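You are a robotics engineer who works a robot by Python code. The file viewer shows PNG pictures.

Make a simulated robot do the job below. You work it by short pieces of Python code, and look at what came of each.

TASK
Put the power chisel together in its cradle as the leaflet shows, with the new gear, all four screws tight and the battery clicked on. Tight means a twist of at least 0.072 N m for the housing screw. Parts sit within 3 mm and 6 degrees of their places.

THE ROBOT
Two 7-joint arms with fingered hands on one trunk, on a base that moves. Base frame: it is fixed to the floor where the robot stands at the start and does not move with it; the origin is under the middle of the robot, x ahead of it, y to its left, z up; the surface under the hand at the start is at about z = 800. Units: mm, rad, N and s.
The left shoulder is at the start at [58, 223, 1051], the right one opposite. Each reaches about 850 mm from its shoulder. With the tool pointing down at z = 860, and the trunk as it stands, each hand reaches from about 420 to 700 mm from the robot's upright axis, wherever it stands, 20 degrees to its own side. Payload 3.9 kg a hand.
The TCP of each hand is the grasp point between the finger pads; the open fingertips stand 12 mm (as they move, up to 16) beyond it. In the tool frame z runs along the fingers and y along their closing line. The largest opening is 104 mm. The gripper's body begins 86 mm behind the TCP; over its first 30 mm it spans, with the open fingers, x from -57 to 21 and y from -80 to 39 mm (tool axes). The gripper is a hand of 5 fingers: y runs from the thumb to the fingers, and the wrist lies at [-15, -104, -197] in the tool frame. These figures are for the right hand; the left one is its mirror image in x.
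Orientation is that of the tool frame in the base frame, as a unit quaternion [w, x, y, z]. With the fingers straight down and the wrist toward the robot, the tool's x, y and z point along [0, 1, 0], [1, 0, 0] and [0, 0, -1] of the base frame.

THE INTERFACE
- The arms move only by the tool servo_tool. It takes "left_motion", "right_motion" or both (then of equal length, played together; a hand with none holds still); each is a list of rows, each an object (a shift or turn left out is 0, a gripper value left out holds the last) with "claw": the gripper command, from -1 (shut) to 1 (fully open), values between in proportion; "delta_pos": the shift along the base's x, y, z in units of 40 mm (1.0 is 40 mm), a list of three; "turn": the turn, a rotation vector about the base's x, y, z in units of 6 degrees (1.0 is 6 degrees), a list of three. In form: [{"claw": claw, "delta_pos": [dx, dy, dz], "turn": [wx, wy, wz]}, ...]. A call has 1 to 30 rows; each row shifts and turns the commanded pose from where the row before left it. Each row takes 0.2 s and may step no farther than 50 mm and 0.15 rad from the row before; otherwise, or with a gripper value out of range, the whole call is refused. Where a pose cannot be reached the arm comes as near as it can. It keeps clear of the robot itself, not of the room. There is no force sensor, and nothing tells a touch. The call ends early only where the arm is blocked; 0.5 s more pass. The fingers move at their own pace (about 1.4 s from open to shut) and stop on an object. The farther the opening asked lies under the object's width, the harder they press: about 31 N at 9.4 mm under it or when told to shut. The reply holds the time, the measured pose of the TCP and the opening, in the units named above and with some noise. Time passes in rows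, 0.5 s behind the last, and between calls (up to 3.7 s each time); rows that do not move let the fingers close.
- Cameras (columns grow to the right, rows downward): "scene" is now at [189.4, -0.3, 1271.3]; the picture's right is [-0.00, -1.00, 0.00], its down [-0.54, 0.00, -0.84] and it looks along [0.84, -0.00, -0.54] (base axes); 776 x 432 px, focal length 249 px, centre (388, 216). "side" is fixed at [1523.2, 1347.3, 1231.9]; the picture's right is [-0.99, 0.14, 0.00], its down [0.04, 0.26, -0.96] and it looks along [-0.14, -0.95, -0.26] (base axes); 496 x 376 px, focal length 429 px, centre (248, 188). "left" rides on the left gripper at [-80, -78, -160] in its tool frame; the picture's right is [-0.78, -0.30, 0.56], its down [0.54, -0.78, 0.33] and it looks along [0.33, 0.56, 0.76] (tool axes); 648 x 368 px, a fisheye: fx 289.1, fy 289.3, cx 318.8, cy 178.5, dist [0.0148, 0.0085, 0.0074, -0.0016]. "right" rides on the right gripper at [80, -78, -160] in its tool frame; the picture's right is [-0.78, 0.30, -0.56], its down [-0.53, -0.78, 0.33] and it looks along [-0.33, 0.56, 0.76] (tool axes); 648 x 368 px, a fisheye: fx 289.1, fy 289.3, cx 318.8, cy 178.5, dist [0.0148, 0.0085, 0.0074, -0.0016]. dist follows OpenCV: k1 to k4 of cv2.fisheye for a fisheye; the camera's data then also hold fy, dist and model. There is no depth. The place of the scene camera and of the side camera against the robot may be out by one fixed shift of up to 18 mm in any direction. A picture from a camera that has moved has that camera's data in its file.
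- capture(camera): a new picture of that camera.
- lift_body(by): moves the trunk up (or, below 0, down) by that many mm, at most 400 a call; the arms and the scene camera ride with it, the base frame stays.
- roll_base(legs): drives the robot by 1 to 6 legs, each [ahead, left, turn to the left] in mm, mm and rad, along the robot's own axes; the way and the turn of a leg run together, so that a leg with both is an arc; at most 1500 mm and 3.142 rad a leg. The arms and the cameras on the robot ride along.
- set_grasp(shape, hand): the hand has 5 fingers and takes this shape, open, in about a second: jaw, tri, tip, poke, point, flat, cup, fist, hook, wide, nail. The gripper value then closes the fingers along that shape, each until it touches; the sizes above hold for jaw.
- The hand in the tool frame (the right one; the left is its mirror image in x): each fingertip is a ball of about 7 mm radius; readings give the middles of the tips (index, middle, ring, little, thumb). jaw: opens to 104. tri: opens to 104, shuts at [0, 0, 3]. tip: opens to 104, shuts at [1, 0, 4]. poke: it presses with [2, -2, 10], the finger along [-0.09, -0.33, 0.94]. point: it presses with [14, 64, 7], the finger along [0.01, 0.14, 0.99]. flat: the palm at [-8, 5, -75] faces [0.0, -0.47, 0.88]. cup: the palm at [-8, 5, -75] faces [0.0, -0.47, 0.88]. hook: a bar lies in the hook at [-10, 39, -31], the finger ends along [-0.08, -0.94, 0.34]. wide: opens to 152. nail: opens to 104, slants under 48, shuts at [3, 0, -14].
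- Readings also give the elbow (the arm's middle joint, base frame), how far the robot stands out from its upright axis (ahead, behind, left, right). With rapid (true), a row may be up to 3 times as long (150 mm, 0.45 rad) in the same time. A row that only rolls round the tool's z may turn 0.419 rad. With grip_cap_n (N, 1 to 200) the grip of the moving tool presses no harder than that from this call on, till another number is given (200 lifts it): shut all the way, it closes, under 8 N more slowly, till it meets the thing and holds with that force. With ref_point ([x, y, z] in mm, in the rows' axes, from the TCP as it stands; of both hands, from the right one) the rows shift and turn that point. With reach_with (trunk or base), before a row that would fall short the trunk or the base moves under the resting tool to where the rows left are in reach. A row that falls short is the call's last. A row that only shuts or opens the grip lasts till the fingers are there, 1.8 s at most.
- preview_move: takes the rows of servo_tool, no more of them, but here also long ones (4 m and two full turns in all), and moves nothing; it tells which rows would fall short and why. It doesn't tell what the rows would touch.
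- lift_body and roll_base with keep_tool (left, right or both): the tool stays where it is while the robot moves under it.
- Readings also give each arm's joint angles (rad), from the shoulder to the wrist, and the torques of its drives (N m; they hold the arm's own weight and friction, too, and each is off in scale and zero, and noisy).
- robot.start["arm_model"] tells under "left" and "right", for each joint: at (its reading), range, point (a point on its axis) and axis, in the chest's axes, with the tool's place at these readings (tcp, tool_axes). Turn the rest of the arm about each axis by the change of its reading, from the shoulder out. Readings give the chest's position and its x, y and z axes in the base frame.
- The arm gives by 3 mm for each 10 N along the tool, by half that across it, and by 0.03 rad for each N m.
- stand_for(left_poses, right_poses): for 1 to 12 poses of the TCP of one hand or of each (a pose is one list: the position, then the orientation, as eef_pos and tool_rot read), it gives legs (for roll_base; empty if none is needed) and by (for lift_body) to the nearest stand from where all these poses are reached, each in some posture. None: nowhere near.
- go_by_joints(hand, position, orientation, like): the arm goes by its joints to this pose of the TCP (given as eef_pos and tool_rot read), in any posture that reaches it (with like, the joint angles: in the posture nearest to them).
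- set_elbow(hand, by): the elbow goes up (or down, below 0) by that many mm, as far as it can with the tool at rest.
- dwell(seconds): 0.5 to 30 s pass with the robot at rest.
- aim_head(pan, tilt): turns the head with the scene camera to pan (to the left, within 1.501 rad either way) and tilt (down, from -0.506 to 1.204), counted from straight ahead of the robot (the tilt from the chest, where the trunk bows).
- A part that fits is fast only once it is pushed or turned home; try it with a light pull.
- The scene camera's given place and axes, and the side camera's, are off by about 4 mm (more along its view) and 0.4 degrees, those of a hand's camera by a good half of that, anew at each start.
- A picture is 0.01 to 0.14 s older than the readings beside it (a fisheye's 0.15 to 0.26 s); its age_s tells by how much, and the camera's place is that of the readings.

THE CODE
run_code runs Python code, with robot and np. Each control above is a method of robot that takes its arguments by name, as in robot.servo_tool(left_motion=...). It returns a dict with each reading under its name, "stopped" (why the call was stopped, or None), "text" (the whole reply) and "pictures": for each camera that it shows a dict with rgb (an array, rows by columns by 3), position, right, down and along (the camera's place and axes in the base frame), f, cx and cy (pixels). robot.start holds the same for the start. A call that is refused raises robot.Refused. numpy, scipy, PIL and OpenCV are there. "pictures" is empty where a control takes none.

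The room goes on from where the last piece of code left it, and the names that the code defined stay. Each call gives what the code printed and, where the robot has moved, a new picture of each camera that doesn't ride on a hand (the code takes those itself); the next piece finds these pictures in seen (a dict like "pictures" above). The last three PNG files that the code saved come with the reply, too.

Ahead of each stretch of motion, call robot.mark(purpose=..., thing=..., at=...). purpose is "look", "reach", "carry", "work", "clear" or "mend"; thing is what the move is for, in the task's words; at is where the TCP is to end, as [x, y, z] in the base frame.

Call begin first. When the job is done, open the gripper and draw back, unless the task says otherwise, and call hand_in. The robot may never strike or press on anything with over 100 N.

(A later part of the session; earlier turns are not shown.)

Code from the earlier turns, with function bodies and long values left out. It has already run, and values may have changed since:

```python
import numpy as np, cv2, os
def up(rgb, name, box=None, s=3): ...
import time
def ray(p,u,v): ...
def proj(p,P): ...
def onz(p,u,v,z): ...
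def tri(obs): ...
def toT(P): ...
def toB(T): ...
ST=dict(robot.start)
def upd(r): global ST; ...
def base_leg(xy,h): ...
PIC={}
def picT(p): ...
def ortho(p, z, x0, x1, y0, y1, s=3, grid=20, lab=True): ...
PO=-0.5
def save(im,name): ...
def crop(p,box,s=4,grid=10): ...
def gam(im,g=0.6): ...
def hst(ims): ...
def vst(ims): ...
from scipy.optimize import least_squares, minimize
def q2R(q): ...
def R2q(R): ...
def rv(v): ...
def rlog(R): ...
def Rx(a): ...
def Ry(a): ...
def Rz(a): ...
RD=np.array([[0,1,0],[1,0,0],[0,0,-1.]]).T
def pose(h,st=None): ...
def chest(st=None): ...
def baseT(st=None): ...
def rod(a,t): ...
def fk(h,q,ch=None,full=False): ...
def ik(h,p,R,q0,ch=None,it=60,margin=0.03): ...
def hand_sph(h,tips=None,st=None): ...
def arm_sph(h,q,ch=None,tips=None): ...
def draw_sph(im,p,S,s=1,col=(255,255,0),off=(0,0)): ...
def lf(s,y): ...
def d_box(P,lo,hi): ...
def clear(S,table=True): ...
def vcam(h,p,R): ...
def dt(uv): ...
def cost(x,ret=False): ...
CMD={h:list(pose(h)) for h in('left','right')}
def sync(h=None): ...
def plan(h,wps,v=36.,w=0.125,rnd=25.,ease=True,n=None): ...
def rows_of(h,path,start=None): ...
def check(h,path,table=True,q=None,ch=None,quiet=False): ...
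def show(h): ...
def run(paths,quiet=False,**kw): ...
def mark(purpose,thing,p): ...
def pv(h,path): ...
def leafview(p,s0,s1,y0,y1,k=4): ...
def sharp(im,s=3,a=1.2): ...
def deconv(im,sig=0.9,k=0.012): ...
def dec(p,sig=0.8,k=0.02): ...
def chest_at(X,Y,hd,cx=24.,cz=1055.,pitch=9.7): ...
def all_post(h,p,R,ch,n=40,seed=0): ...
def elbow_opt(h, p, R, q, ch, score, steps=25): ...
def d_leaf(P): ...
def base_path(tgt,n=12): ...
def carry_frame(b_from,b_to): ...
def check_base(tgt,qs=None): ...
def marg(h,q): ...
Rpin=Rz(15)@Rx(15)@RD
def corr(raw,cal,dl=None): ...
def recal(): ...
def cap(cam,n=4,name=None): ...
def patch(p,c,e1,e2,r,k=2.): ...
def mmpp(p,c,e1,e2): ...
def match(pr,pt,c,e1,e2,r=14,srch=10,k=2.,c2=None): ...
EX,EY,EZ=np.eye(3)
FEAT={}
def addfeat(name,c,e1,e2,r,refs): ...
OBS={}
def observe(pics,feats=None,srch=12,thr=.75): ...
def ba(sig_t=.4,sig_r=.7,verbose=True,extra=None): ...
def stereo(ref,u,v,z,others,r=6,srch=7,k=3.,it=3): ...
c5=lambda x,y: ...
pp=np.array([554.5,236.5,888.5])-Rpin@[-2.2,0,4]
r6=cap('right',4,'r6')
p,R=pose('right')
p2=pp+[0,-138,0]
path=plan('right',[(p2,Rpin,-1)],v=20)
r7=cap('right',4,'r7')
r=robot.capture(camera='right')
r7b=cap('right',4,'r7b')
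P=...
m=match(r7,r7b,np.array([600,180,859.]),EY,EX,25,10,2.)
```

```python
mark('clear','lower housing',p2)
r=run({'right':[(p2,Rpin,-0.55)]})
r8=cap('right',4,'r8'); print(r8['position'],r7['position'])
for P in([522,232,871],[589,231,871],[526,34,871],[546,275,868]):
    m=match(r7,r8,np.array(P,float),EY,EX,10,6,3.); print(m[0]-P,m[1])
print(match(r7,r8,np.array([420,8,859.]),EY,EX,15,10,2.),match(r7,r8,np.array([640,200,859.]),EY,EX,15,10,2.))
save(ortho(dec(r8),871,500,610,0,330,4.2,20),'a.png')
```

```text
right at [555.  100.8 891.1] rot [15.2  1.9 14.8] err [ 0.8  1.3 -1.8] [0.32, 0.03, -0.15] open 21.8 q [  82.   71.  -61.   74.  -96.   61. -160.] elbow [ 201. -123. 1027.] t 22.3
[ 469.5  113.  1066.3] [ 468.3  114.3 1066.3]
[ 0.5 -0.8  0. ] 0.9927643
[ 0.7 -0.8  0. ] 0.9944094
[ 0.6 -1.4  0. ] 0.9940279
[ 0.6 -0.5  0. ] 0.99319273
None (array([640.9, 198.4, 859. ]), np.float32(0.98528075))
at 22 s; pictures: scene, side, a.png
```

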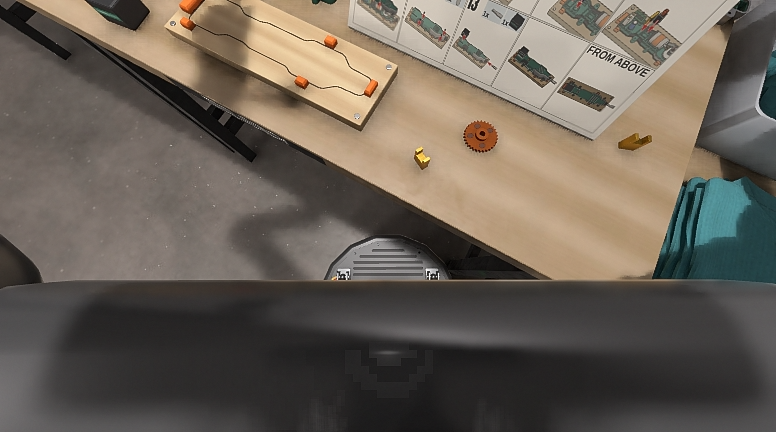

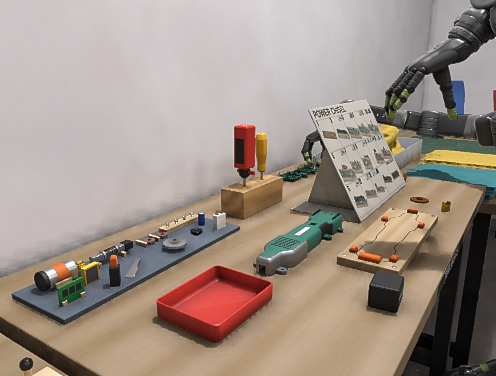

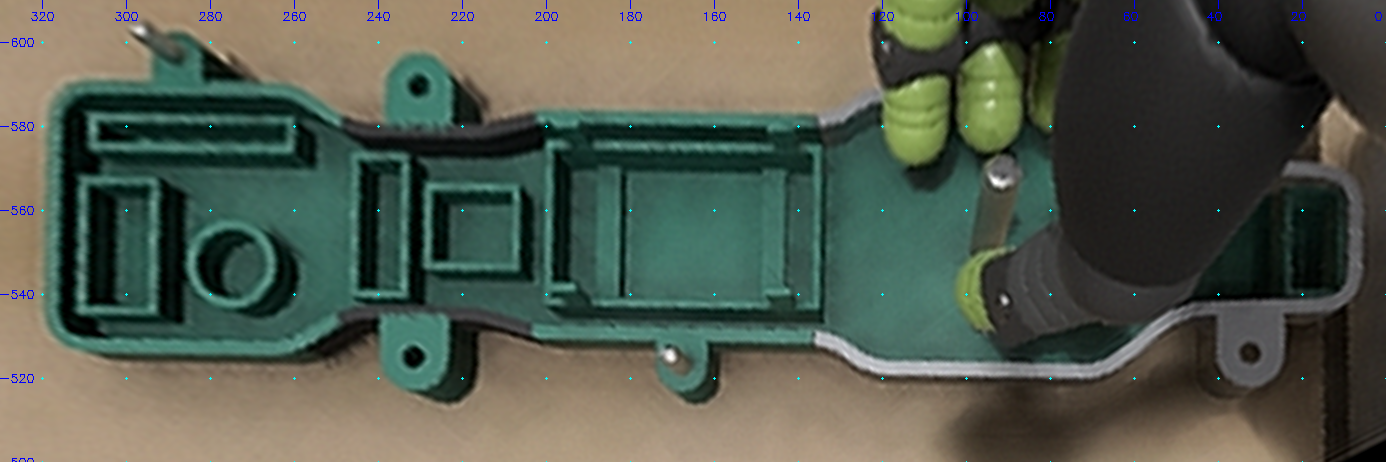

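```python
for n in('crsa','croc','t3'):
    FEAT.pop(n,None)
    for k in [k for k in OBS if k[1]==n]: OBS.pop(k)
ba(sig_t=.8,sig_r=1.2,verbose=1)
def vert(p,axis,c,a0,a1,z0,z1,s=5,grid=10):
    # vertical plane X=c (axis 0; left = +Y) or Y=c (axis 1; right = +X)
    zs=z1-(np.arange(int((z1-z0)*s))+.5)/s; aa=(a1-(np.arange(int((a1-a0)*s))+.5)/s) if axis==0 else (a0+(np.arange(int((a1-a0)*s))+.5)/s)
    Z,A=np.meshgrid(zs,aa,indexing='ij'); C=np.full_like(Z,c); P=np.stack([C,A,Z] if axis==0 else [A,C,Z],-1)
    uv=proj(p,P).astype(np.float32); im=cv2.remap(p['rgb'],uv[...,0]+PO,uv[...,1]+PO,cv2.INTER_CUBIC)
    if grid:
        col=lambda a:int(((a1-a) if axis==0 else (a-a0))*s)
        for z in np.arange(np.ceil(z0/grid)*grid,z1,grid):
            r=int((z1-z)*s); cv2.putText(im,str(int(z)),(2,r+4),0,.4,(0,0,255),1)
            for a in np.arange(np.ceil(a0/grid)*grid,a1,grid): cv2.circle(im,(col(a),r),1,(0,255,255),-1)
        for a in np.arange(np.ceil(a0/grid)*grid,a1,grid): cv2.putText(im,str(int(a)),(col(a)-12,12),0,.4,(0,0,255),1)
    return im
save(vst([ortho(dec(PIC['l4']),877,50,185,440,820,4,20),hst([vert(PIC[k],0,59.5,440,520,845,890,5) for k in('s1','s3','s0')]),hst([vert(PIC[k],1,450,50,185,845,890,4) for k in('s0','r1')])]),'a.png')
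for n in FEAT:
    if n[:2] in('cr','og'): print(n,FEAT[n]['P'])
```

```text
left [ 0.2  1.2  1.6 -2.6  1.2 -2.  -0.   0.  -0. ] sd [1.6 1.4 1.4 1.9 1.6 1.7]
right [-0.7  1.9 -0.6  0.9 -0.7  3.1  0.  -0.   0. ] sd [1.3 1.4 1.4 2.3 2.6 2. ]
scene [  0.2  -0.9   3.   -1.4   3.   -1.6  -1.4   3.4 -10.6] sd [2.  1.1 1.3 2.4 1.5 1.5]
side [0. 0. 0. 0. 0. 0. 0. 0. 0.] sd [4. 4. 8. 8. 8. 8.]
crsb [ 70.9 460.8 875.4]
crsc [164. 797. 880.]
crsd [ 69.3 796.1 878.7]
croa [141.3 520.2 878.4]
crob [ 93.4 520.2 878.6]
crod [ 89.  726.3 878.4]
og [133.3 293.9 862.3]
at 22 s; pictures: a.png
```

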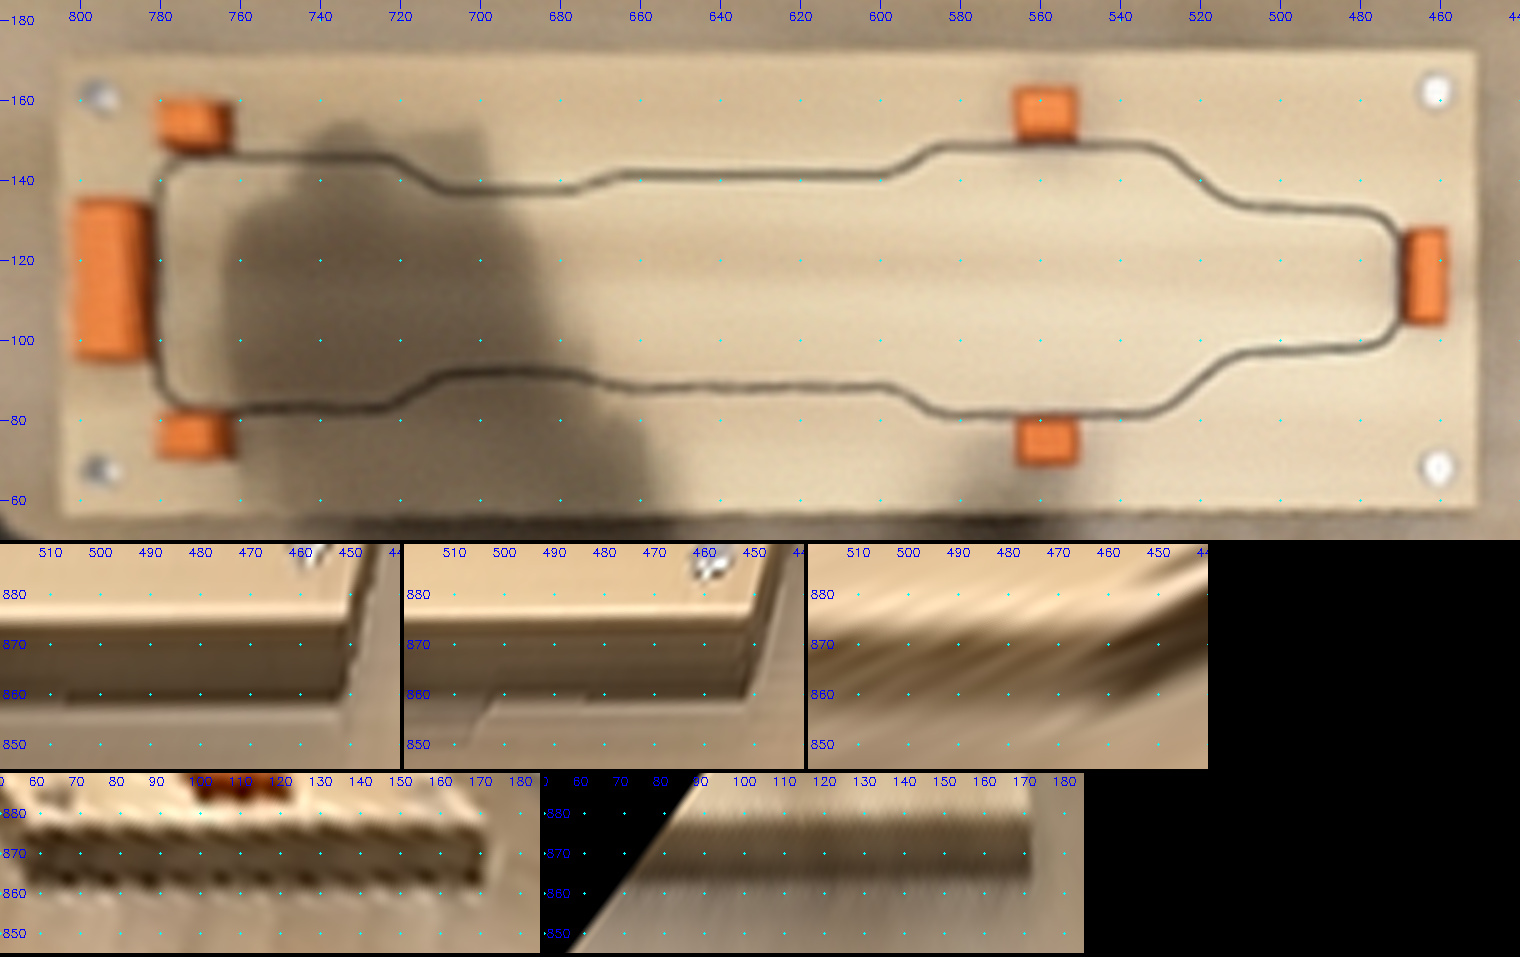

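```python
ZT=860
pg=np.array([556,149.5,872.])
path=plan('right',[(p2+[0,14,6],Rz(11)@Rx(10)@RD,-0.1,7),(pg+[0,0,24],RD,0.62,12)],w=.07)
path+=[(pg+[0,0,z],RD,0.62) for z in(22,14,6,1.5,0,0)]
check('right',path)
mark('reach','lower housing',pg)
r=run({'right':path})
print(ST['right_fingertips'],clear(arm_sph('right',ST['right_joint angles'])),ST['right_joint torques'])
r9=cap('right',4,'r9')
save(crop(r9,(60,0,560,368),2.5,20),'a.png')
```

```text
right 14 rows; ik err 0.0 q [  87.   61.  -69.   81. -125.   74. -131.] {'leaf': (33.0, 28, 7), 'wall': (48.0, 14, 0), 'table': (-0.0, 0, 12)}
right at [555.6 151.5 871.8] rot [ 0.1 -0.2  0. ] err [-0.4  2.  -0.2] [0.06, -0.15, 0.0] open 86.1 q [  87.   61.  -68.   82. -125.   75. -131.] elbow [ 232.  -72. 1024.] t 25.4
[[6.2, 48.9, 5.5], [-10.5, 48.5, 4.0], [-26.7, 49.8, 1.0], [-41.8, 49.5, -15.2], [-0.2, -49.7, 2.5]] {'leaf': (39.0, 28), 'wall': (42.0, 6), 'block': (250.0, 25), 'tools': (267.0, 25), 'bin': (79.0, 33), 'table': (0.0, 0)} [13.45, 3.62, 4.71, 2.06, -0.88, -0.68, -0.22]
at 25 s; pictures: scene, side, a.png
```

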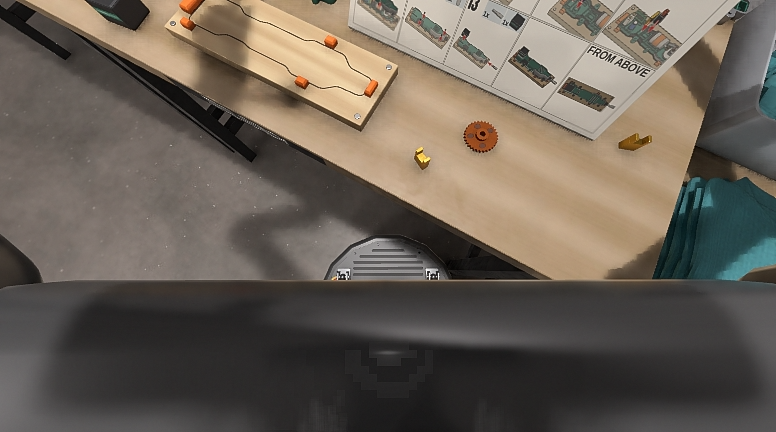

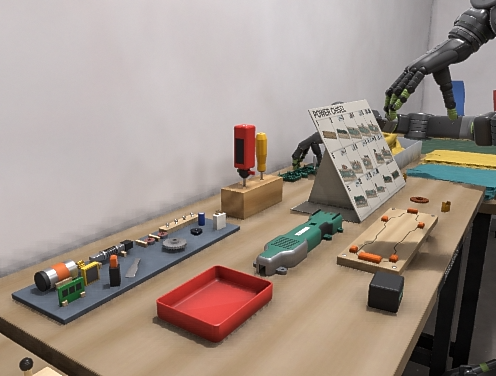

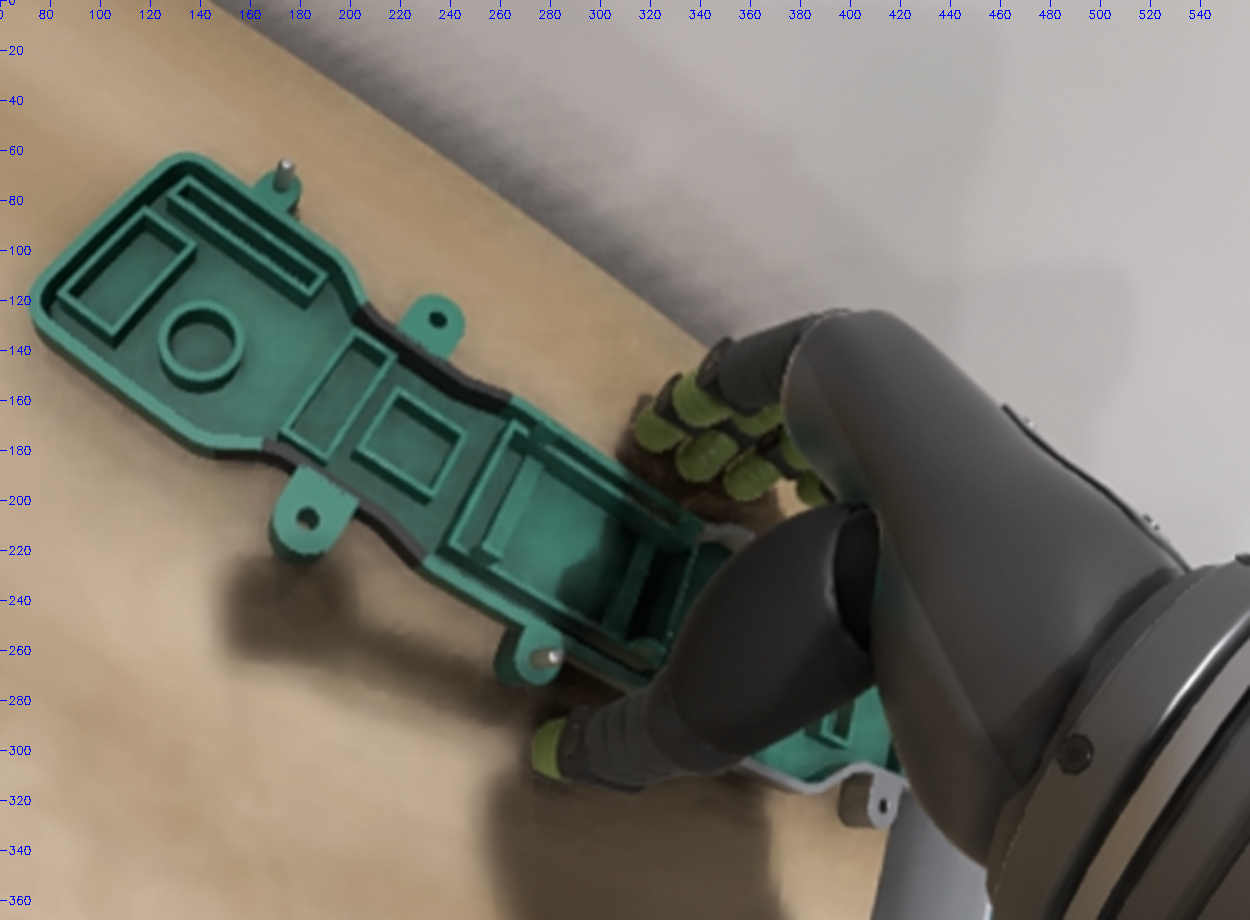

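```python
r=run({'right':[(pg,RD,-1)]},grip_cap_n=28)
print(ST['right_fingertips'])
r10=cap('right',3,'r10')
p3=pg+[0,-8,32]
mark('carry','lower housing',p3)
path=plan('right',[(pg+[0,0,12],RD,-1,7),(p3,RD,-1,14)]); path+=[path[-1]]
r=run({'right':path})
print(ST['right_fingertips'])
r11=cap('right',3,'r11')
save(vst([crop(r10,(60,0,500,368),2,20),crop(r11,(60,0,500,368),2,20)]),'a.png')
```

```text
right at [555.7 151.5 871.8] rot [ 0.1 -0.2  0. ] err [-0.3  2.  -0.2] [0.06, -0.15, 0.0] open 54.7 q [  87.   61.  -68.   82. -125.   75. -131.] elbow [ 232.  -72. 1024.] t 27.3
[[5.9, 33.5, 4.3], [-11.3, 30.2, 4.7], [-26.8, 38.8, 1.5], [-42.9, 43.4, -11.5], [-0.1, -36.9, 2.9]]
right at [555.6 141.8 902.4] rot [-0.  -0.1  0. ] err [-0.4  0.3 -1.6] [-0.05, -0.1, 0.0] open 42.2 q [  90.   62.  -67.   81. -124.   78. -133.] elbow [ 231.  -72. 1032.] t 28.7
[[5.7, 28.9, 4.4], [-11.9, 28.2, 3.8], [-28.3, 35.6, 0.4], [-42.0, 38.8, -10.7], [1.9, -33.6, 3.3]]
at 29 s; pictures: scene, side, a.png
```

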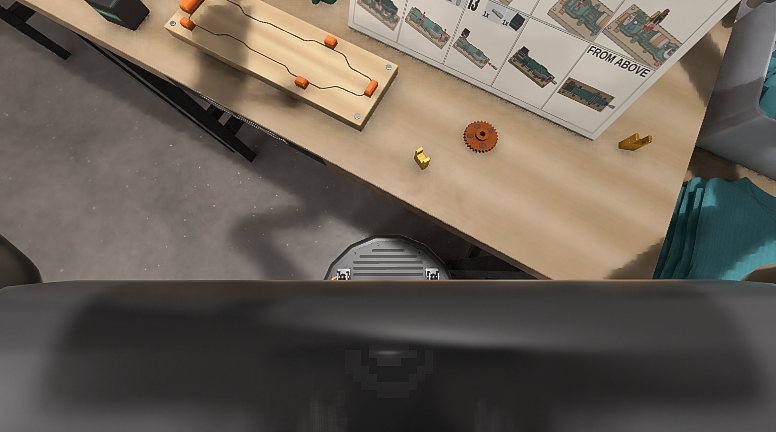

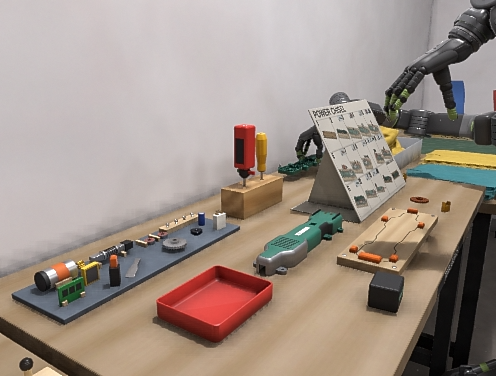

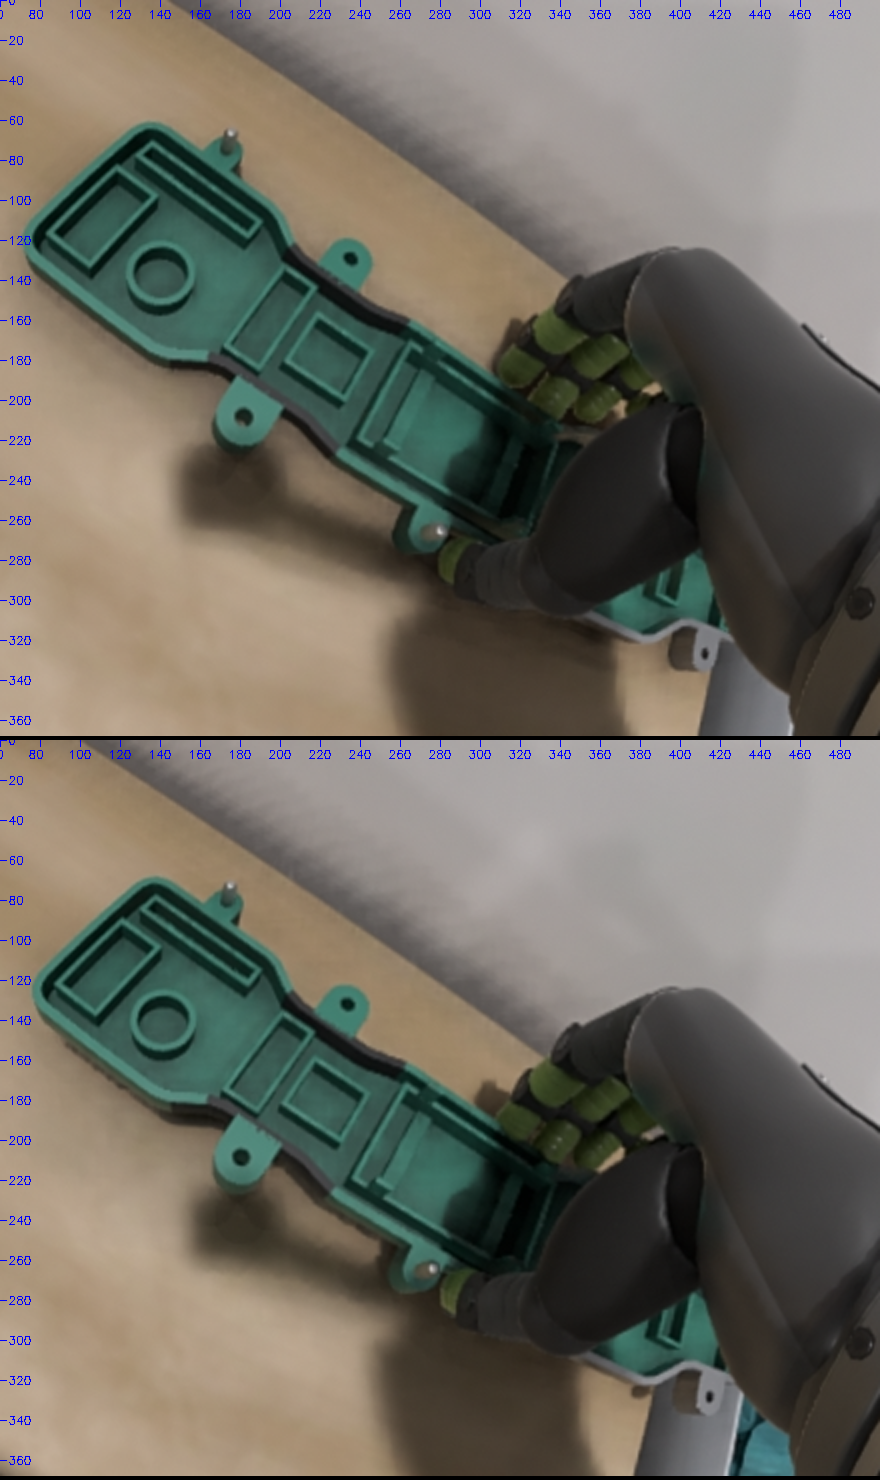

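```python
def xf(p,R,t):
    q=dict(p); q['position']=R@p['position']+t
    for k in('right','down','along'): q[k]=R@p[k]
    return q
def localize(p,feats,sig=(1.,1.5),srch=(6,3,2),thr=.7,centre=None,verbose=True,k=3.,spx=.2):
    """feats: list of (reference picture, point, e1, e2, radius). Gives the picture with its place fitted to them."""
    c0=p['position'] if centre is None else np.array(centre,float); x=np.zeros(6)
    mk=lambda x:xf(p,rv(x[3:]/1000),c0+x[:3]-rv(x[3:]/1000)@c0)
    sg=np.r_[np.ones(3)*sig[0],np.ones(3)*sig[1]]
    for s in srch:
        q=mk(x); Ps=[];uv=[]
        for pr,P,e1,e2,r in feats:
            m=match(pr,q,P,e1,e2,r,s,k)
            if m and m[1]>thr: Ps.append(P); uv.append(proj(q,m[0]))
        if len(Ps)<2:
            if verbose: print('localize: too few',len(Ps))
            return p
        Ps=np.array(Ps);uv=np.array(uv)
        def f(x):
            e=(proj(mk(x),Ps)-uv)/spx; n=np.linalg.norm(e,axis=1,keepdims=True)+1e-9; sc=4 if s>3 else 1.5
            return np.r_[(e/n*sc*np.sqrt(np.log1p((n/sc)**2))).ravel(),x/sg]
        x=least_squares(lambda x:np.r_[((proj(mk(x),Ps)-uv)/spx).ravel(),x/sg],x,loss='soft_l1').x if s>3 else x
        x=least_squares(f,x).x
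    q=mk(x); e=np.linalg.norm(proj(q,Ps)-uv,axis=1)
    if verbose: print('localize',len(Ps),'of',len(feats),'med',np.median(e).round(2),'max',e.max().round(2),'shift',x[:3],'mrad',x[3:])
    q['fit']=x; return q
def rel(p,q):
    """rigid motion that takes camera q onto camera p"""
    Mp=np.stack([p['right'],p['down'],p['along']],1); Mq=np.stack([q['right'],q['down'],q['along']],1)
    R=Mp@Mq.T; return R,p['position']-R@q['position']
def withcam(p,c):
    q=dict(p)
    for k in('position','right','down','along'): q[k]=c[k]
    return q
c9=lambda x,y:(60+x/2.5,y/2.5)
HF=[(r9,onz(r9,*c9(x,y),z),EY,EX,r) for x,y,z,r in[(308,517,873,7),(438,320,873,7),(883,806,873,6),(200,342,869,12),(128,272,869,14),(185,190,869,8),(315,280,869,8),(338,395,869,12),(410,443,869,12),(545,657,880,5),(286,170,880,5),(40,305,873,8),(190,158,873,8),(425,562,873,6),(508,400,873,6),(210,440,873,8),(810,785,873,7)]]
def inhand(p,ref,feats,centre,**kw):
    q=localize(withcam(p,ref),feats,sig=(20,200),centre=centre,**kw)
    R,t=rel(ref,q)   # the thing's motion against the hand, in the reference's frame
    print('  moved in hand by',R@centre+t-centre,'deg',np.degrees(rlog(R))); return R,t
inhand(r10,r9,HF,pg); Rh,th=inhand(r11,r9,HF,pg,srch=(10,5,3,2))
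d2=cap('side',4,'d2'); save(crop(d2,(265,120,335,195),10,10),'a.png')
```

```text
localize 16 of 17 med 0.05 max 0.16 shift [ 2.2  0.2 -0.3] mrad [ 0.6 -1.5 15.3]
  moved in hand by [-2.2 -0.2  0.3] deg [-0.   0.1 -0.9]
localize 16 of 17 med 0.18 max 1.01 shift [ 2.  -0.1  1.6] mrad [49.4  4.2 29.5]
  moved in hand by [-2.   0.1 -1.7] deg [-2.8 -0.2 -1.7]
at 29 s; pictures: a.png
```

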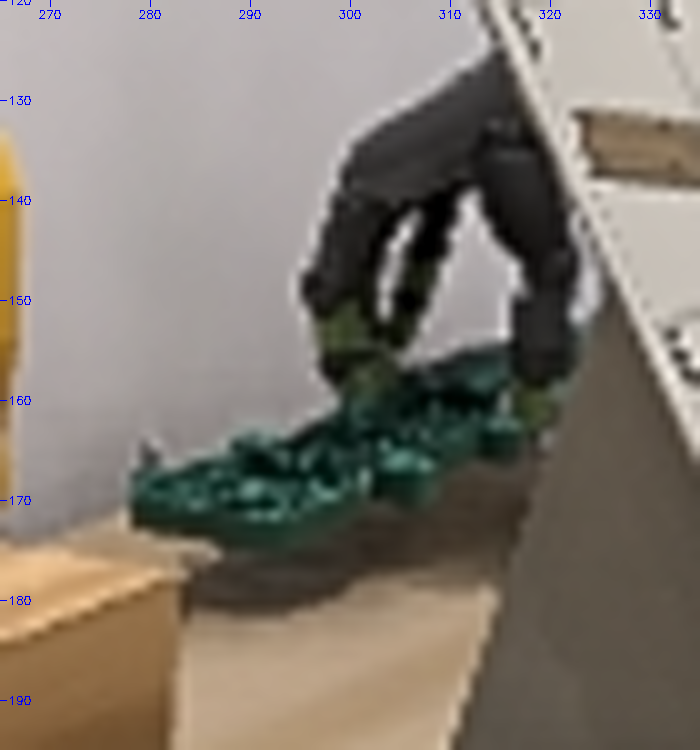

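```python
p4=np.array([556,108,945.])
path=plan('right',[(p4,RD,-1)],v=20); path+=[path[-1]]; check('right',path)
mark('carry','lower housing',p4)
r=run({'right':path})
print(ST['right_fingertips'])
r12=cap('right',3,'r12'); Rh,th=inhand(r12,r9,HF,pg,srch=(10,5,3,2))
```

```text
right 6 rows; ik err 0.0 q [  94.   64.  -65.   80. -121.   81. -139.] {'leaf': (33.0, 27, 0), 'wall': (47.0, 10, 0), 'table': (36.0, 0, 0)}
right at [556.4 108.4 945.2] rot [-0.  -0.1  0. ] err [0.4 0.4 0.2] [-0.05, -0.1, 0.0] open 41.3 q [  94.   65.  -65.   80. -121.   81. -139.] elbow [ 228.  -87. 1044.] t 30.1
[[5.7, 28.9, 4.4], [-11.9, 29.2, 3.9], [-27.8, 34.9, 1.0], [-43.4, 39.6, -11.8], [1.9, -33.6, 3.3]]
localize 16 of 17 med 0.16 max 0.68 shift [ 1.9 -0.1  1.6] mrad [43.5  1.4 32.2]
  moved in hand by [-1.9  0.1 -1.7] deg [-2.5 -0.1 -1.8]
at 30 s; pictures: scene, side
```

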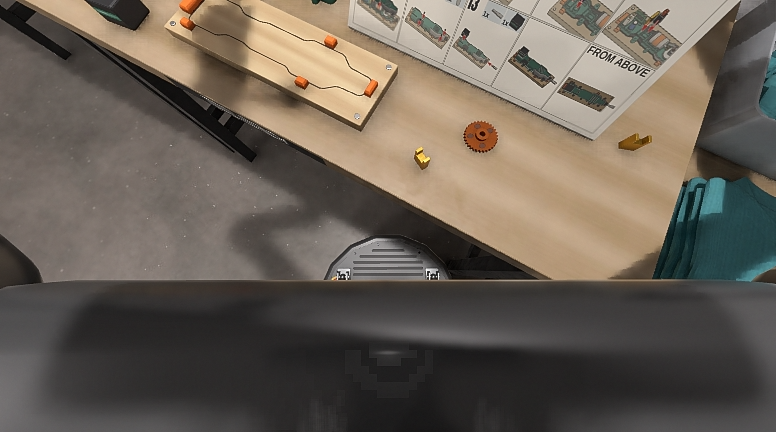

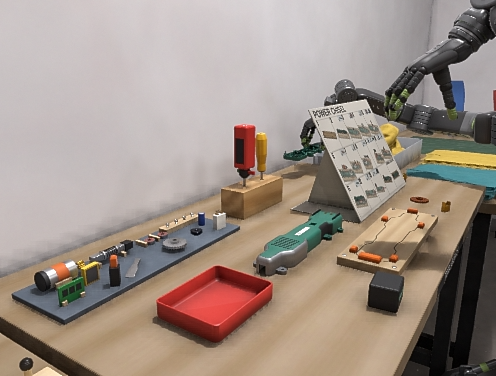

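```python
save(ortho(dec(PIC['l4']),875,420,620,720,1240,2.6,20),'a.png')
def body_clear(h,q,ch):
    S=arm_sph(h,q,ch)[:-5]; Q=(S[:,:3]-ch[0])@ch[1]
    return min((d_box(Q,[-120,-160,-420],[105,160,90])-S[:,3]).min(),(d_box(Q,[-60,-85,90],[150,85,330])-S[:,3]).min())
QL0=np.radians([95,45,-60,105,-150,100,-100]); 
def best_post(h,p,R,ch,seeds):
    b=(-99,None)
    for q0 in seeds:
        q,e1,e2=ik(h,np.array(p,float),R,q0,ch,it=40)
        if e1>.5 or e2>.003: continue
        def sc_(q):
            S=arm_sph(h,q,ch)
            return min(marg(h,q),np.degrees(q[3])-25,body_clear(h,q,ch),(S[24:,2]-S[24:,3]).min()-ZT-50)
        s=elbow_opt(h,np.array(p,float),R,q,ch,sc_,8)
        if s[0]>b[0]: b=s
    return b
seedsL=[np.radians([90,45,-55,105,120,-90,80]),np.radians([70,40,-60,100,-50,80,-100]),np.radians([70,60,-90,100,150,-60,120])]
tests=[([550,780,885],0),([548,1150,885],0),([465,1170,890],-30),([485,920,885],0),([475,775,890],-90),([115,560,905],0),([115,560,905],-50),([115,630,905],0),([111,764,905],0),([111,764,905],-90),([137,747,905],0),([115,500,905],0)]
t=time.time()
for X,Y,hd in[(-170,720,0),(-210,800,-25),(-210,880,-30),(-260,850,-35)]:
    for cz in(1057,1160,1260):
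        ch=chest_at(X,Y,hd,cz=cz,cx=15,pitch=7)
        print(X,Y,hd,cz,[round(best_post('left',p,Rz(y)@RD,ch,seedsL[:2])[0]) for p,y in tests],round(best_post('right',[115,613,895],RD,ch,[QL0])[0]))
print(time.time()-t)
```

```text
-170 720 0 1057 [27, 16, 29, 50, 11, -1, 9, -25, -99, 5, -99, -99] -99
-170 720 0 1160 [26, 14, 27, 56, 9, 5, 22, 13, -99, 5, -99, -99] -99
-170 720 0 1260 [14, -6, 17, 49, -99, 7, 26, 14, 4, 13, 9, -99] -99
-210 800 -25 1057 [42, 43, 52, 45, 34, 18, 26, 23, -99, -99, 2, 11] 7
-210 800 -25 1160 [41, 41, 51, 49, 33, 16, 26, 22, -99, -99, 2, 10] 8
-210 800 -25 1260 [32, 33, 43, 57, 23, 16, 32, 21, 6, 8, 10, 11] 8
-210 880 -30 1057 [38, 53, 51, 42, 33, 13, 29, 20, 9, 5, 14, 4] 12
-210 880 -30 1160 [36, 53, 52, 48, 32, 12, 29, 19, 9, 5, 14, 4] 13
-210 880 -30 1260 [26, 45, 57, 55, 22, 12, 29, 18, 16, 12, 21, 3] 12
-260 850 -35 1057 [31, 38, 49, 45, 22, 24, 32, 29, 3, 5, 8, 18] 26
-260 850 -35 1160 [30, 37, 48, 53, 21, 23, 32, 28, 3, 5, 8, 17] 27
-260 850 -35 1260 [19, 27, 36, 56, 8, 23, 38, 25, 11, 13, 15, 17] 19
7.920813083648682
at 30 s; pictures: a.png
```

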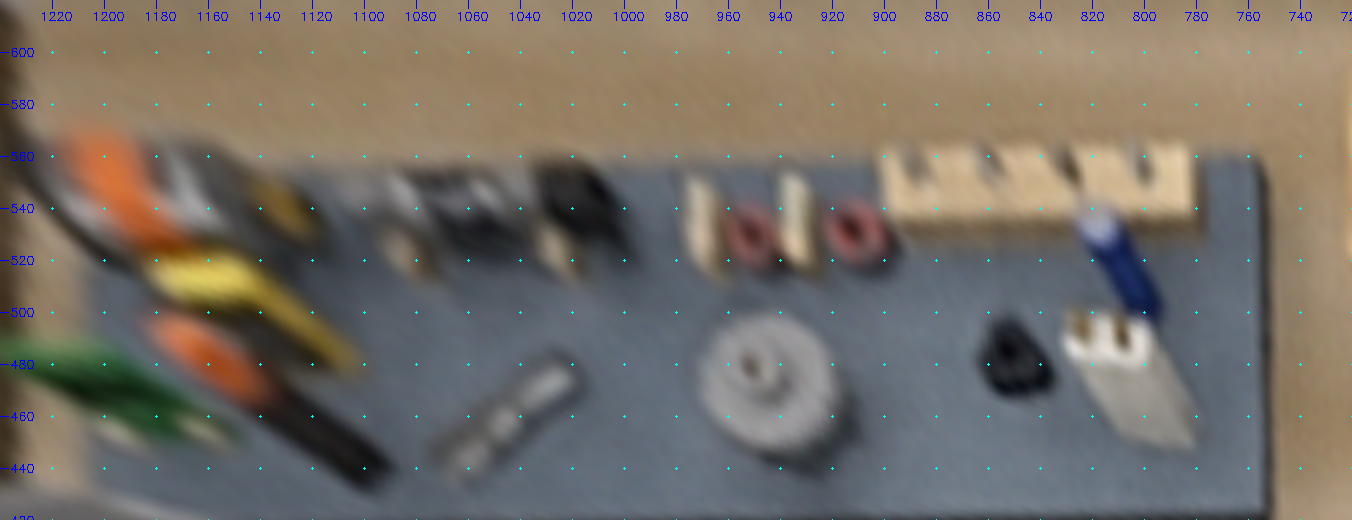

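```python
c,C=chest(); q=ST['right_joint angles']
print([clear(arm_sph('right',q,(c+[0,0,z],C)))['leaf'][0] for z in(0,50,100,150)])
mark('carry','lower housing',p4+[0,0,150])
r=upd(robot.lift_body(by=150)); 
print(pose('right')[0]-CMD['right'][0]); sync(); show('right'); show('left')
b=baseT(); c,C=chest(); print(b,Rz(-b[2])@(c-[b[0],b[1],0]),np.degrees(rlog(Rz(-b[2])@C)),ST['trunk travel left (down, up)'])
r13=cap('right',3,'r13'); Rh,th=inhand(r13,r9,HF,pg,srch=(10,5,3,2))
l6=cap('left',4,'l6')
```

```text
[43.0, 57.0, 85.0, 122.0]
[  1.4   1.8 149.4]
right at [ 557.4  109.8 1094.4] rot [ 0.1 -0.2  0. ] err [0. 0. 0.] [0.0, 0.0, 0.0] open 41.3 q [  86.   57.  -66.   69. -123.   78. -143.] elbow [ 211.  -72. 1204.] t 32.6
left at [  81.   650.9 1284.8] rot [ 0.1  0.5 29. ] err [0. 0. 0.] [0.0, 0.0, 0.0] open 103.5 q [ 102.   41.  -50.  103.   74. -115.   52.] elbow [-183.  756. 1273.] t 32.6
[-210.3  253.5   28.9] [ -20.7   -0.1 1212.5] [0.1 1.1 0.2] [-328.0, 63.0]
localize 15 of 17 med 0.13 max 0.65 shift [1.9 0.1 1.7] mrad [53.6  2.2 12.8]
  moved in hand by [-1.9 -0.2 -1.7] deg [-3.1 -0.1 -0.7]
at 33 s; pictures: scene, side
```

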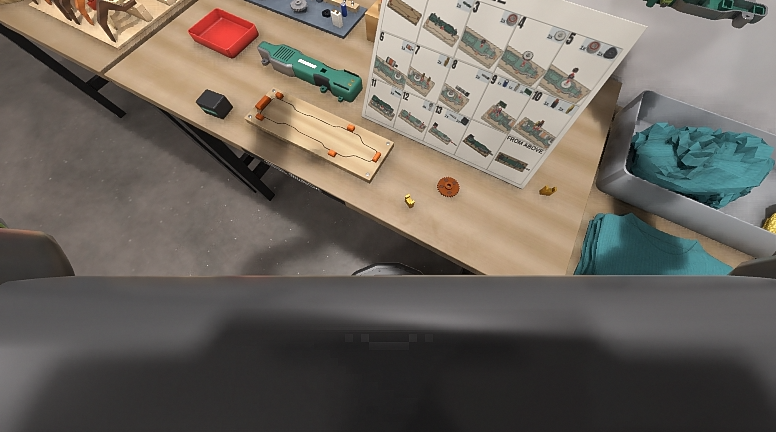

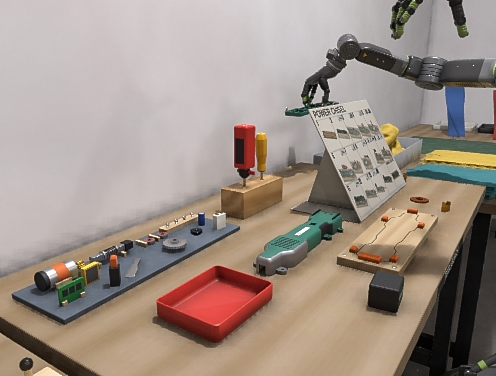

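```python
chA=lambda X,Y,hd:chest_at(X,Y,hd,cz=1212,cx=-20,pitch=1.1)
for X,Y,hd in[(-200,850,-30),(-230,850,-35),(-230,890,-35),(-250,880,-40)]:
    ch=chA(X,Y,hd)
    print(X,Y,hd,[round(best_post('left',p,Rz(y)@RD,ch,seedsL[:2])[0]) for p,y in tests],round(best_post('right',[115,613,895],RD,ch,[QL0])[0]))
B2=(-230,870,-35)
Rb,tb=carry_frame(B2,baseT())
ppre=np.array([105,560,1185.])
path=plan('right',[([520,125,1185],Rz(5)@RD,-1),(Rb@ppre+tb,Rb@Rz(-10)@RD,-1)],v=36,w=.1)
q=check('right',path); print(path[-1][0])
leg=check_base(B2,{'right':q})
# the housing's ends on the way
print(min((d_leaf(p+np.array([[x,0,16] for x in(-143,-70,0,80,168)])@R.T)-0).min() for p,R,c in path))
```

```text
-200 850 -30 [26, 42, 54, 55, 20, 15, 33, 21, 11, 9, 16, 7] 20
-230 850 -35 [22, 35, 48, 56, 13, 21, 39, 26, 10, 10, 15, 15] 26
-230 890 -35 [12, 39, 53, 55, 5, 17, 34, 24, 17, 15, 22, 8] 29
-250 880 -40 [15, 35, 48, 56, 6, 24, 43, 26, 13, 13, 18, 17] 33
right 16 rows; ik err 0.0 q [  95.   32.  -63.  109. -106.   93. -132.] {'leaf': (42.0, 0, 9), 'wall': (51.0, 10, 0)}
[ 215.5  417.7 1185. ]
 base left {}
 base right {}
 legs 310.0 425.0 max X -210.0 leg [-55.467, 647.567, -1.115]
37.099478540100776
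at 33 s; pictures: none, as the robot has not moved
```

```python
s5=cap('scene',3,'s5')
mark('carry','lower housing',[115,613,895])
r=run({'right':path})
r14=cap('right',3,'r14'); Rh,th=inhand(r14,r9,HF,pg,srch=(10,5,3,2))
leg=check_base(B2)
r=upd(robot.roll_base(legs=[leg])); sync(); print(baseT())
r=upd(robot.aim_head(pan=0.3,tilt=0.85)); sync(); show('right'); show('left')
s6=cap('scene',4,'s6'); r15=cap('right',4,'r15'); l7=cap('left',4,'l7')
Rh,th=inhand(r15,r9,HF,pg,srch=(10,5,3,2))
save(vst([crop(r15,(0,0,648,368),2,0),crop(l7,(0,0,648,368),2,0)]),'a.png')
```

```text
right at [ 214.4  418.6 1185.8] rot [ 0.2  0.1 53.9] err [-1.2  0.9  0.8] [0.11, 0.12, 0.0] open 41.3 q [  96.   32.  -63.  109. -105.   93. -132.] elbow [ 240.   64. 1244.] t 36.9
localize 14 of 17 med 0.22 max 1.0 shift [1.8 0.1 1.3] mrad [57.6 -3.  17.7]
  moved in hand by [-1.8 -0.1 -1.3] deg [-3.3  0.2 -1. ]
 base left {}
 base right {}
 legs 310.0 425.0 max X -210.0 leg [-55.467, 647.567, -1.115]
[-227.6  871.1  -35.2]
right at [ 102.9  555.7 1185.6] rot [  0.    0.1 -10.6] err [0. 0. 0.] [0.0, 0.0, 0.0] open 41.3 q [  96.   32.  -63.  109. -105.   93. -132.] elbow [-204.  382. 1243.] t 42.2
left at [ 255.1  779.2 1285.5] rot [  0.2   0.4 -35.4] err [0. 0. 0.] [0.0, 0.0, 0.0] open 103.5 q [ 102.   41.  -50.  103.   74. -115.   52.] elbow [ 233. 1062. 1273.] t 42.2
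localize 15 of 17 med 0.16 max 0.73 shift [ 1.7 -0.3  1.3] mrad [76.2 -0.4 29.7]
  moved in hand by [-1.7  0.3 -1.3] deg [-4.4  0.  -1.7]
at 42 s; pictures: scene, side, a.png
```

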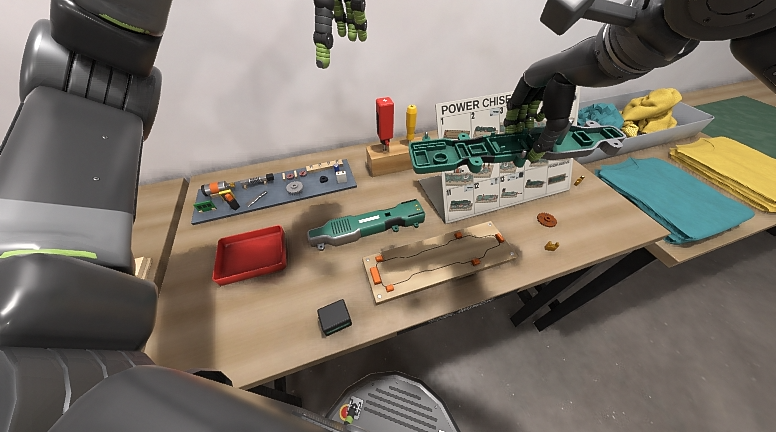

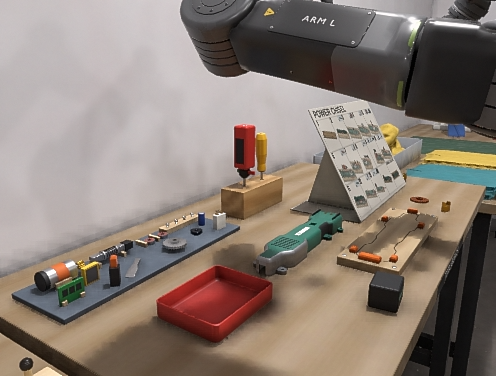

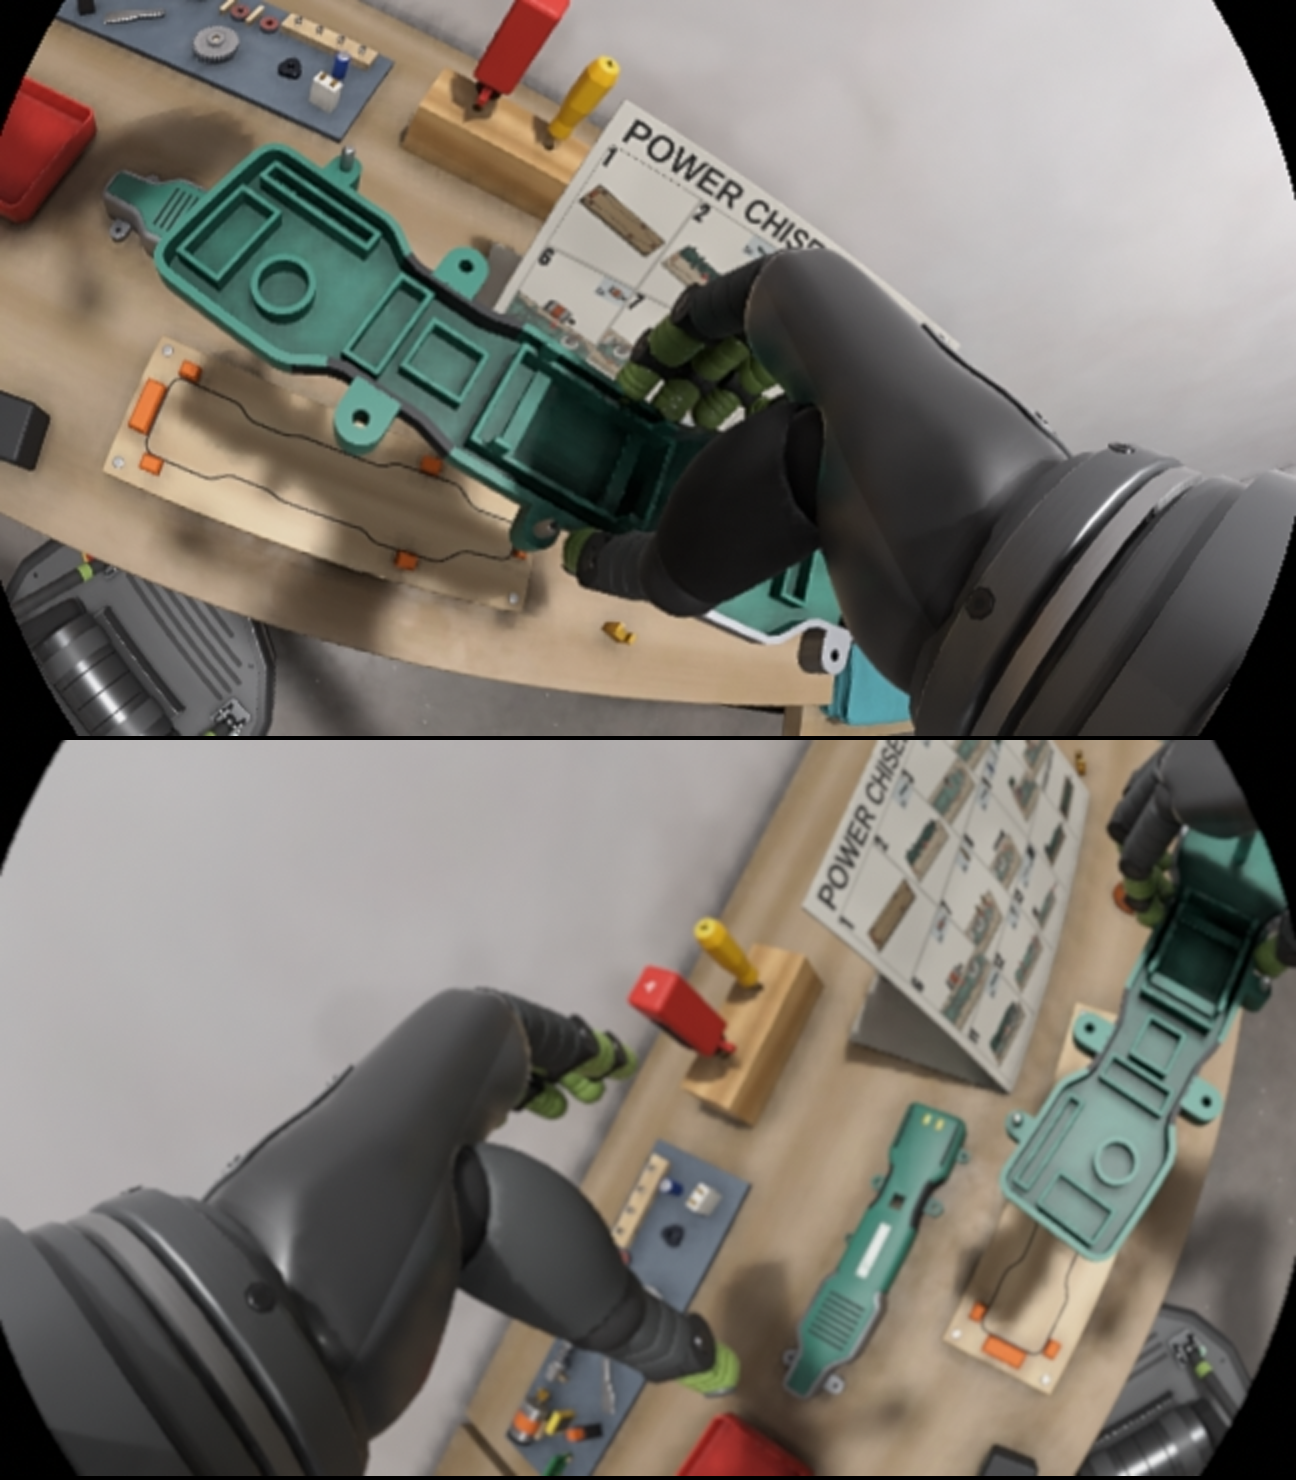

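```python
for n,(x,y) in dict(e=(143,593),f=(85,593),g=(145,717),h=(86,717),i=(139,672),j=(90,672)).items(): addfeat('cro'+n,np.array([x,y,877.5]),EY,EX,12,['l4'] if n not in'hj' else ['r15'])
FEAT.pop('crsc',None); addfeat('crsc',np.array([160.5,795.5,878.]),EY,EX,9,['r15'])
for k in [k for k in OBS if k[1]=='crsc']: OBS.pop(k)
use=['s0','s1','s2','s3','s4','s5','s6','l0','l1','l4','l5','l6','l7','r1','r2','r14','r15']
observe(use,srch=6,thr=.8); ba(sig_t=.8,sig_r=1.2,verbose=0); observe(use,srch=3,thr=.8); ba(sig_t=.8,sig_r=1.2,verbose=2)
for n in FEAT:
    if n[:2] in('cr','og'): print(n,FEAT[n]['P'],FEAT[n].get('sd'))
save(vst([ortho(dec(r9),873,505,610,0,330,4.4,10),ortho(dec(r15),877.5,50,180,450,810,4,10)]),'a.png')
```

```text
left [ 0.2  1.5  2.7 -0.5  2.2 -2.8 -0.   0.  -0. ] sd [1.2 0.9 1.1 1.4 1.2 1.2]
right [-1.1  2.2 -0.6  1.1  3.7  4.8  0.  -0.   0. ] sd [1.  1.1 1.1 1.6 1.6 1.4]
scene [ -0.6  -0.8   2.7  -0.4   4.5  -1.8  -1.1   3.3 -11.7] sd [1.6 1.  1.2 1.6 1.1 1.1]
side [0. 0. 0. 0. 0. 0. 0. 0. 0.] sd [4. 4. 8. 8. 8. 8.]
   l0 18 med 0.12 [-0.1 -0.2 -0.2 -0.5  0.2 -0.4]
   l1 30 med 0.07 [-0.3  0.7  0.4  0.1  0.1 -0.1]
   l4 22 med 0.08 [ 0.6  0.1 -0.7  0.2 -0.3  0.4]
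   l5 22 med 0.07 [ 0.1 -0.  -0.5  0.1  0.3  0.1]
   l6 30 med 0.08 [-0.4 -0.3  0.5  0.1  0.4  0.3]
   l7 22 med 0.08 [ 0.1 -0.4  0.2 -0.9 -0.3 -0.2]
   r1 24 med 0.04 [-0.8  0.5  0.4  0.4  0.2  0.5]
   r14 12 med 0.06 [ 0.2  0.3  0.7  0.6 -0.5 -0.5]
   r15 15 med 0.09 [-0.7 -0.9 -0.1 -0.4  0.7 -0.6]
   r2 6 med 0.03 [ 1.2  0.  -0.6 -0.2 -0.2  0.3]
   s0 7 med 0.04 [-0.1  0.2  0.   0.1  0.   0.3]
   s1 38 med 0.04 [-0.1 -0.1 -0.1  0.1  0.   0.1]
   s2 36 med 0.05 [-0.  -0.  -0.1  0.1  0.  -0. ]
   s3 7 med 0.12 [ 0.1 -0.1  0.1 -0.2 -0.1  0.1]
   s4 12 med 0.09 [ 0.1 -0.  -0.1  0.  -0.   0.2]
   s5 31 med 0.04 [ 0.   0.  -0.1  0.1  0.1 -0.1]
   s6 19 med 0.08 [ 0.1  0.1  0.1 -0.2  0.1 -0.4]
crsb [ 71.8 461.5 876.7] [0.7 0.7 2. ]
crsd [ 70.8 796.7 876.9] [0.9 1.2 2.2]
croa [142.4 520.4 877.1] [0.7 0.7 1.5]
crob [ 94.6 520.6 877. ] [0.7 0.7 1.5]
crod [ 90.2 727.4 876.4] [0.8 0.8 1.5]
og [134.4 293.7 861.1] [0.7 0.7 1.5]
croe [144.2 593.3 876.6] [0.7 0.7 1.5]
crof [ 86.2 593.8 877. ] [0.7 0.7 1.5]
crog [135.8 698.1 922.8] [ 73.7 135.7 325.9]
croh [ 86.1 714.6 876.9] [0.8 0.8 1.5]
croi [140.  673.2 876.7] [0.8 0.8 1.6]
croj [ 90.2 669.7 876.7] [0.9 0.8 2.2]
crsc [160.5 795.5 878. ] None
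at 42 s; pictures: a.png
```

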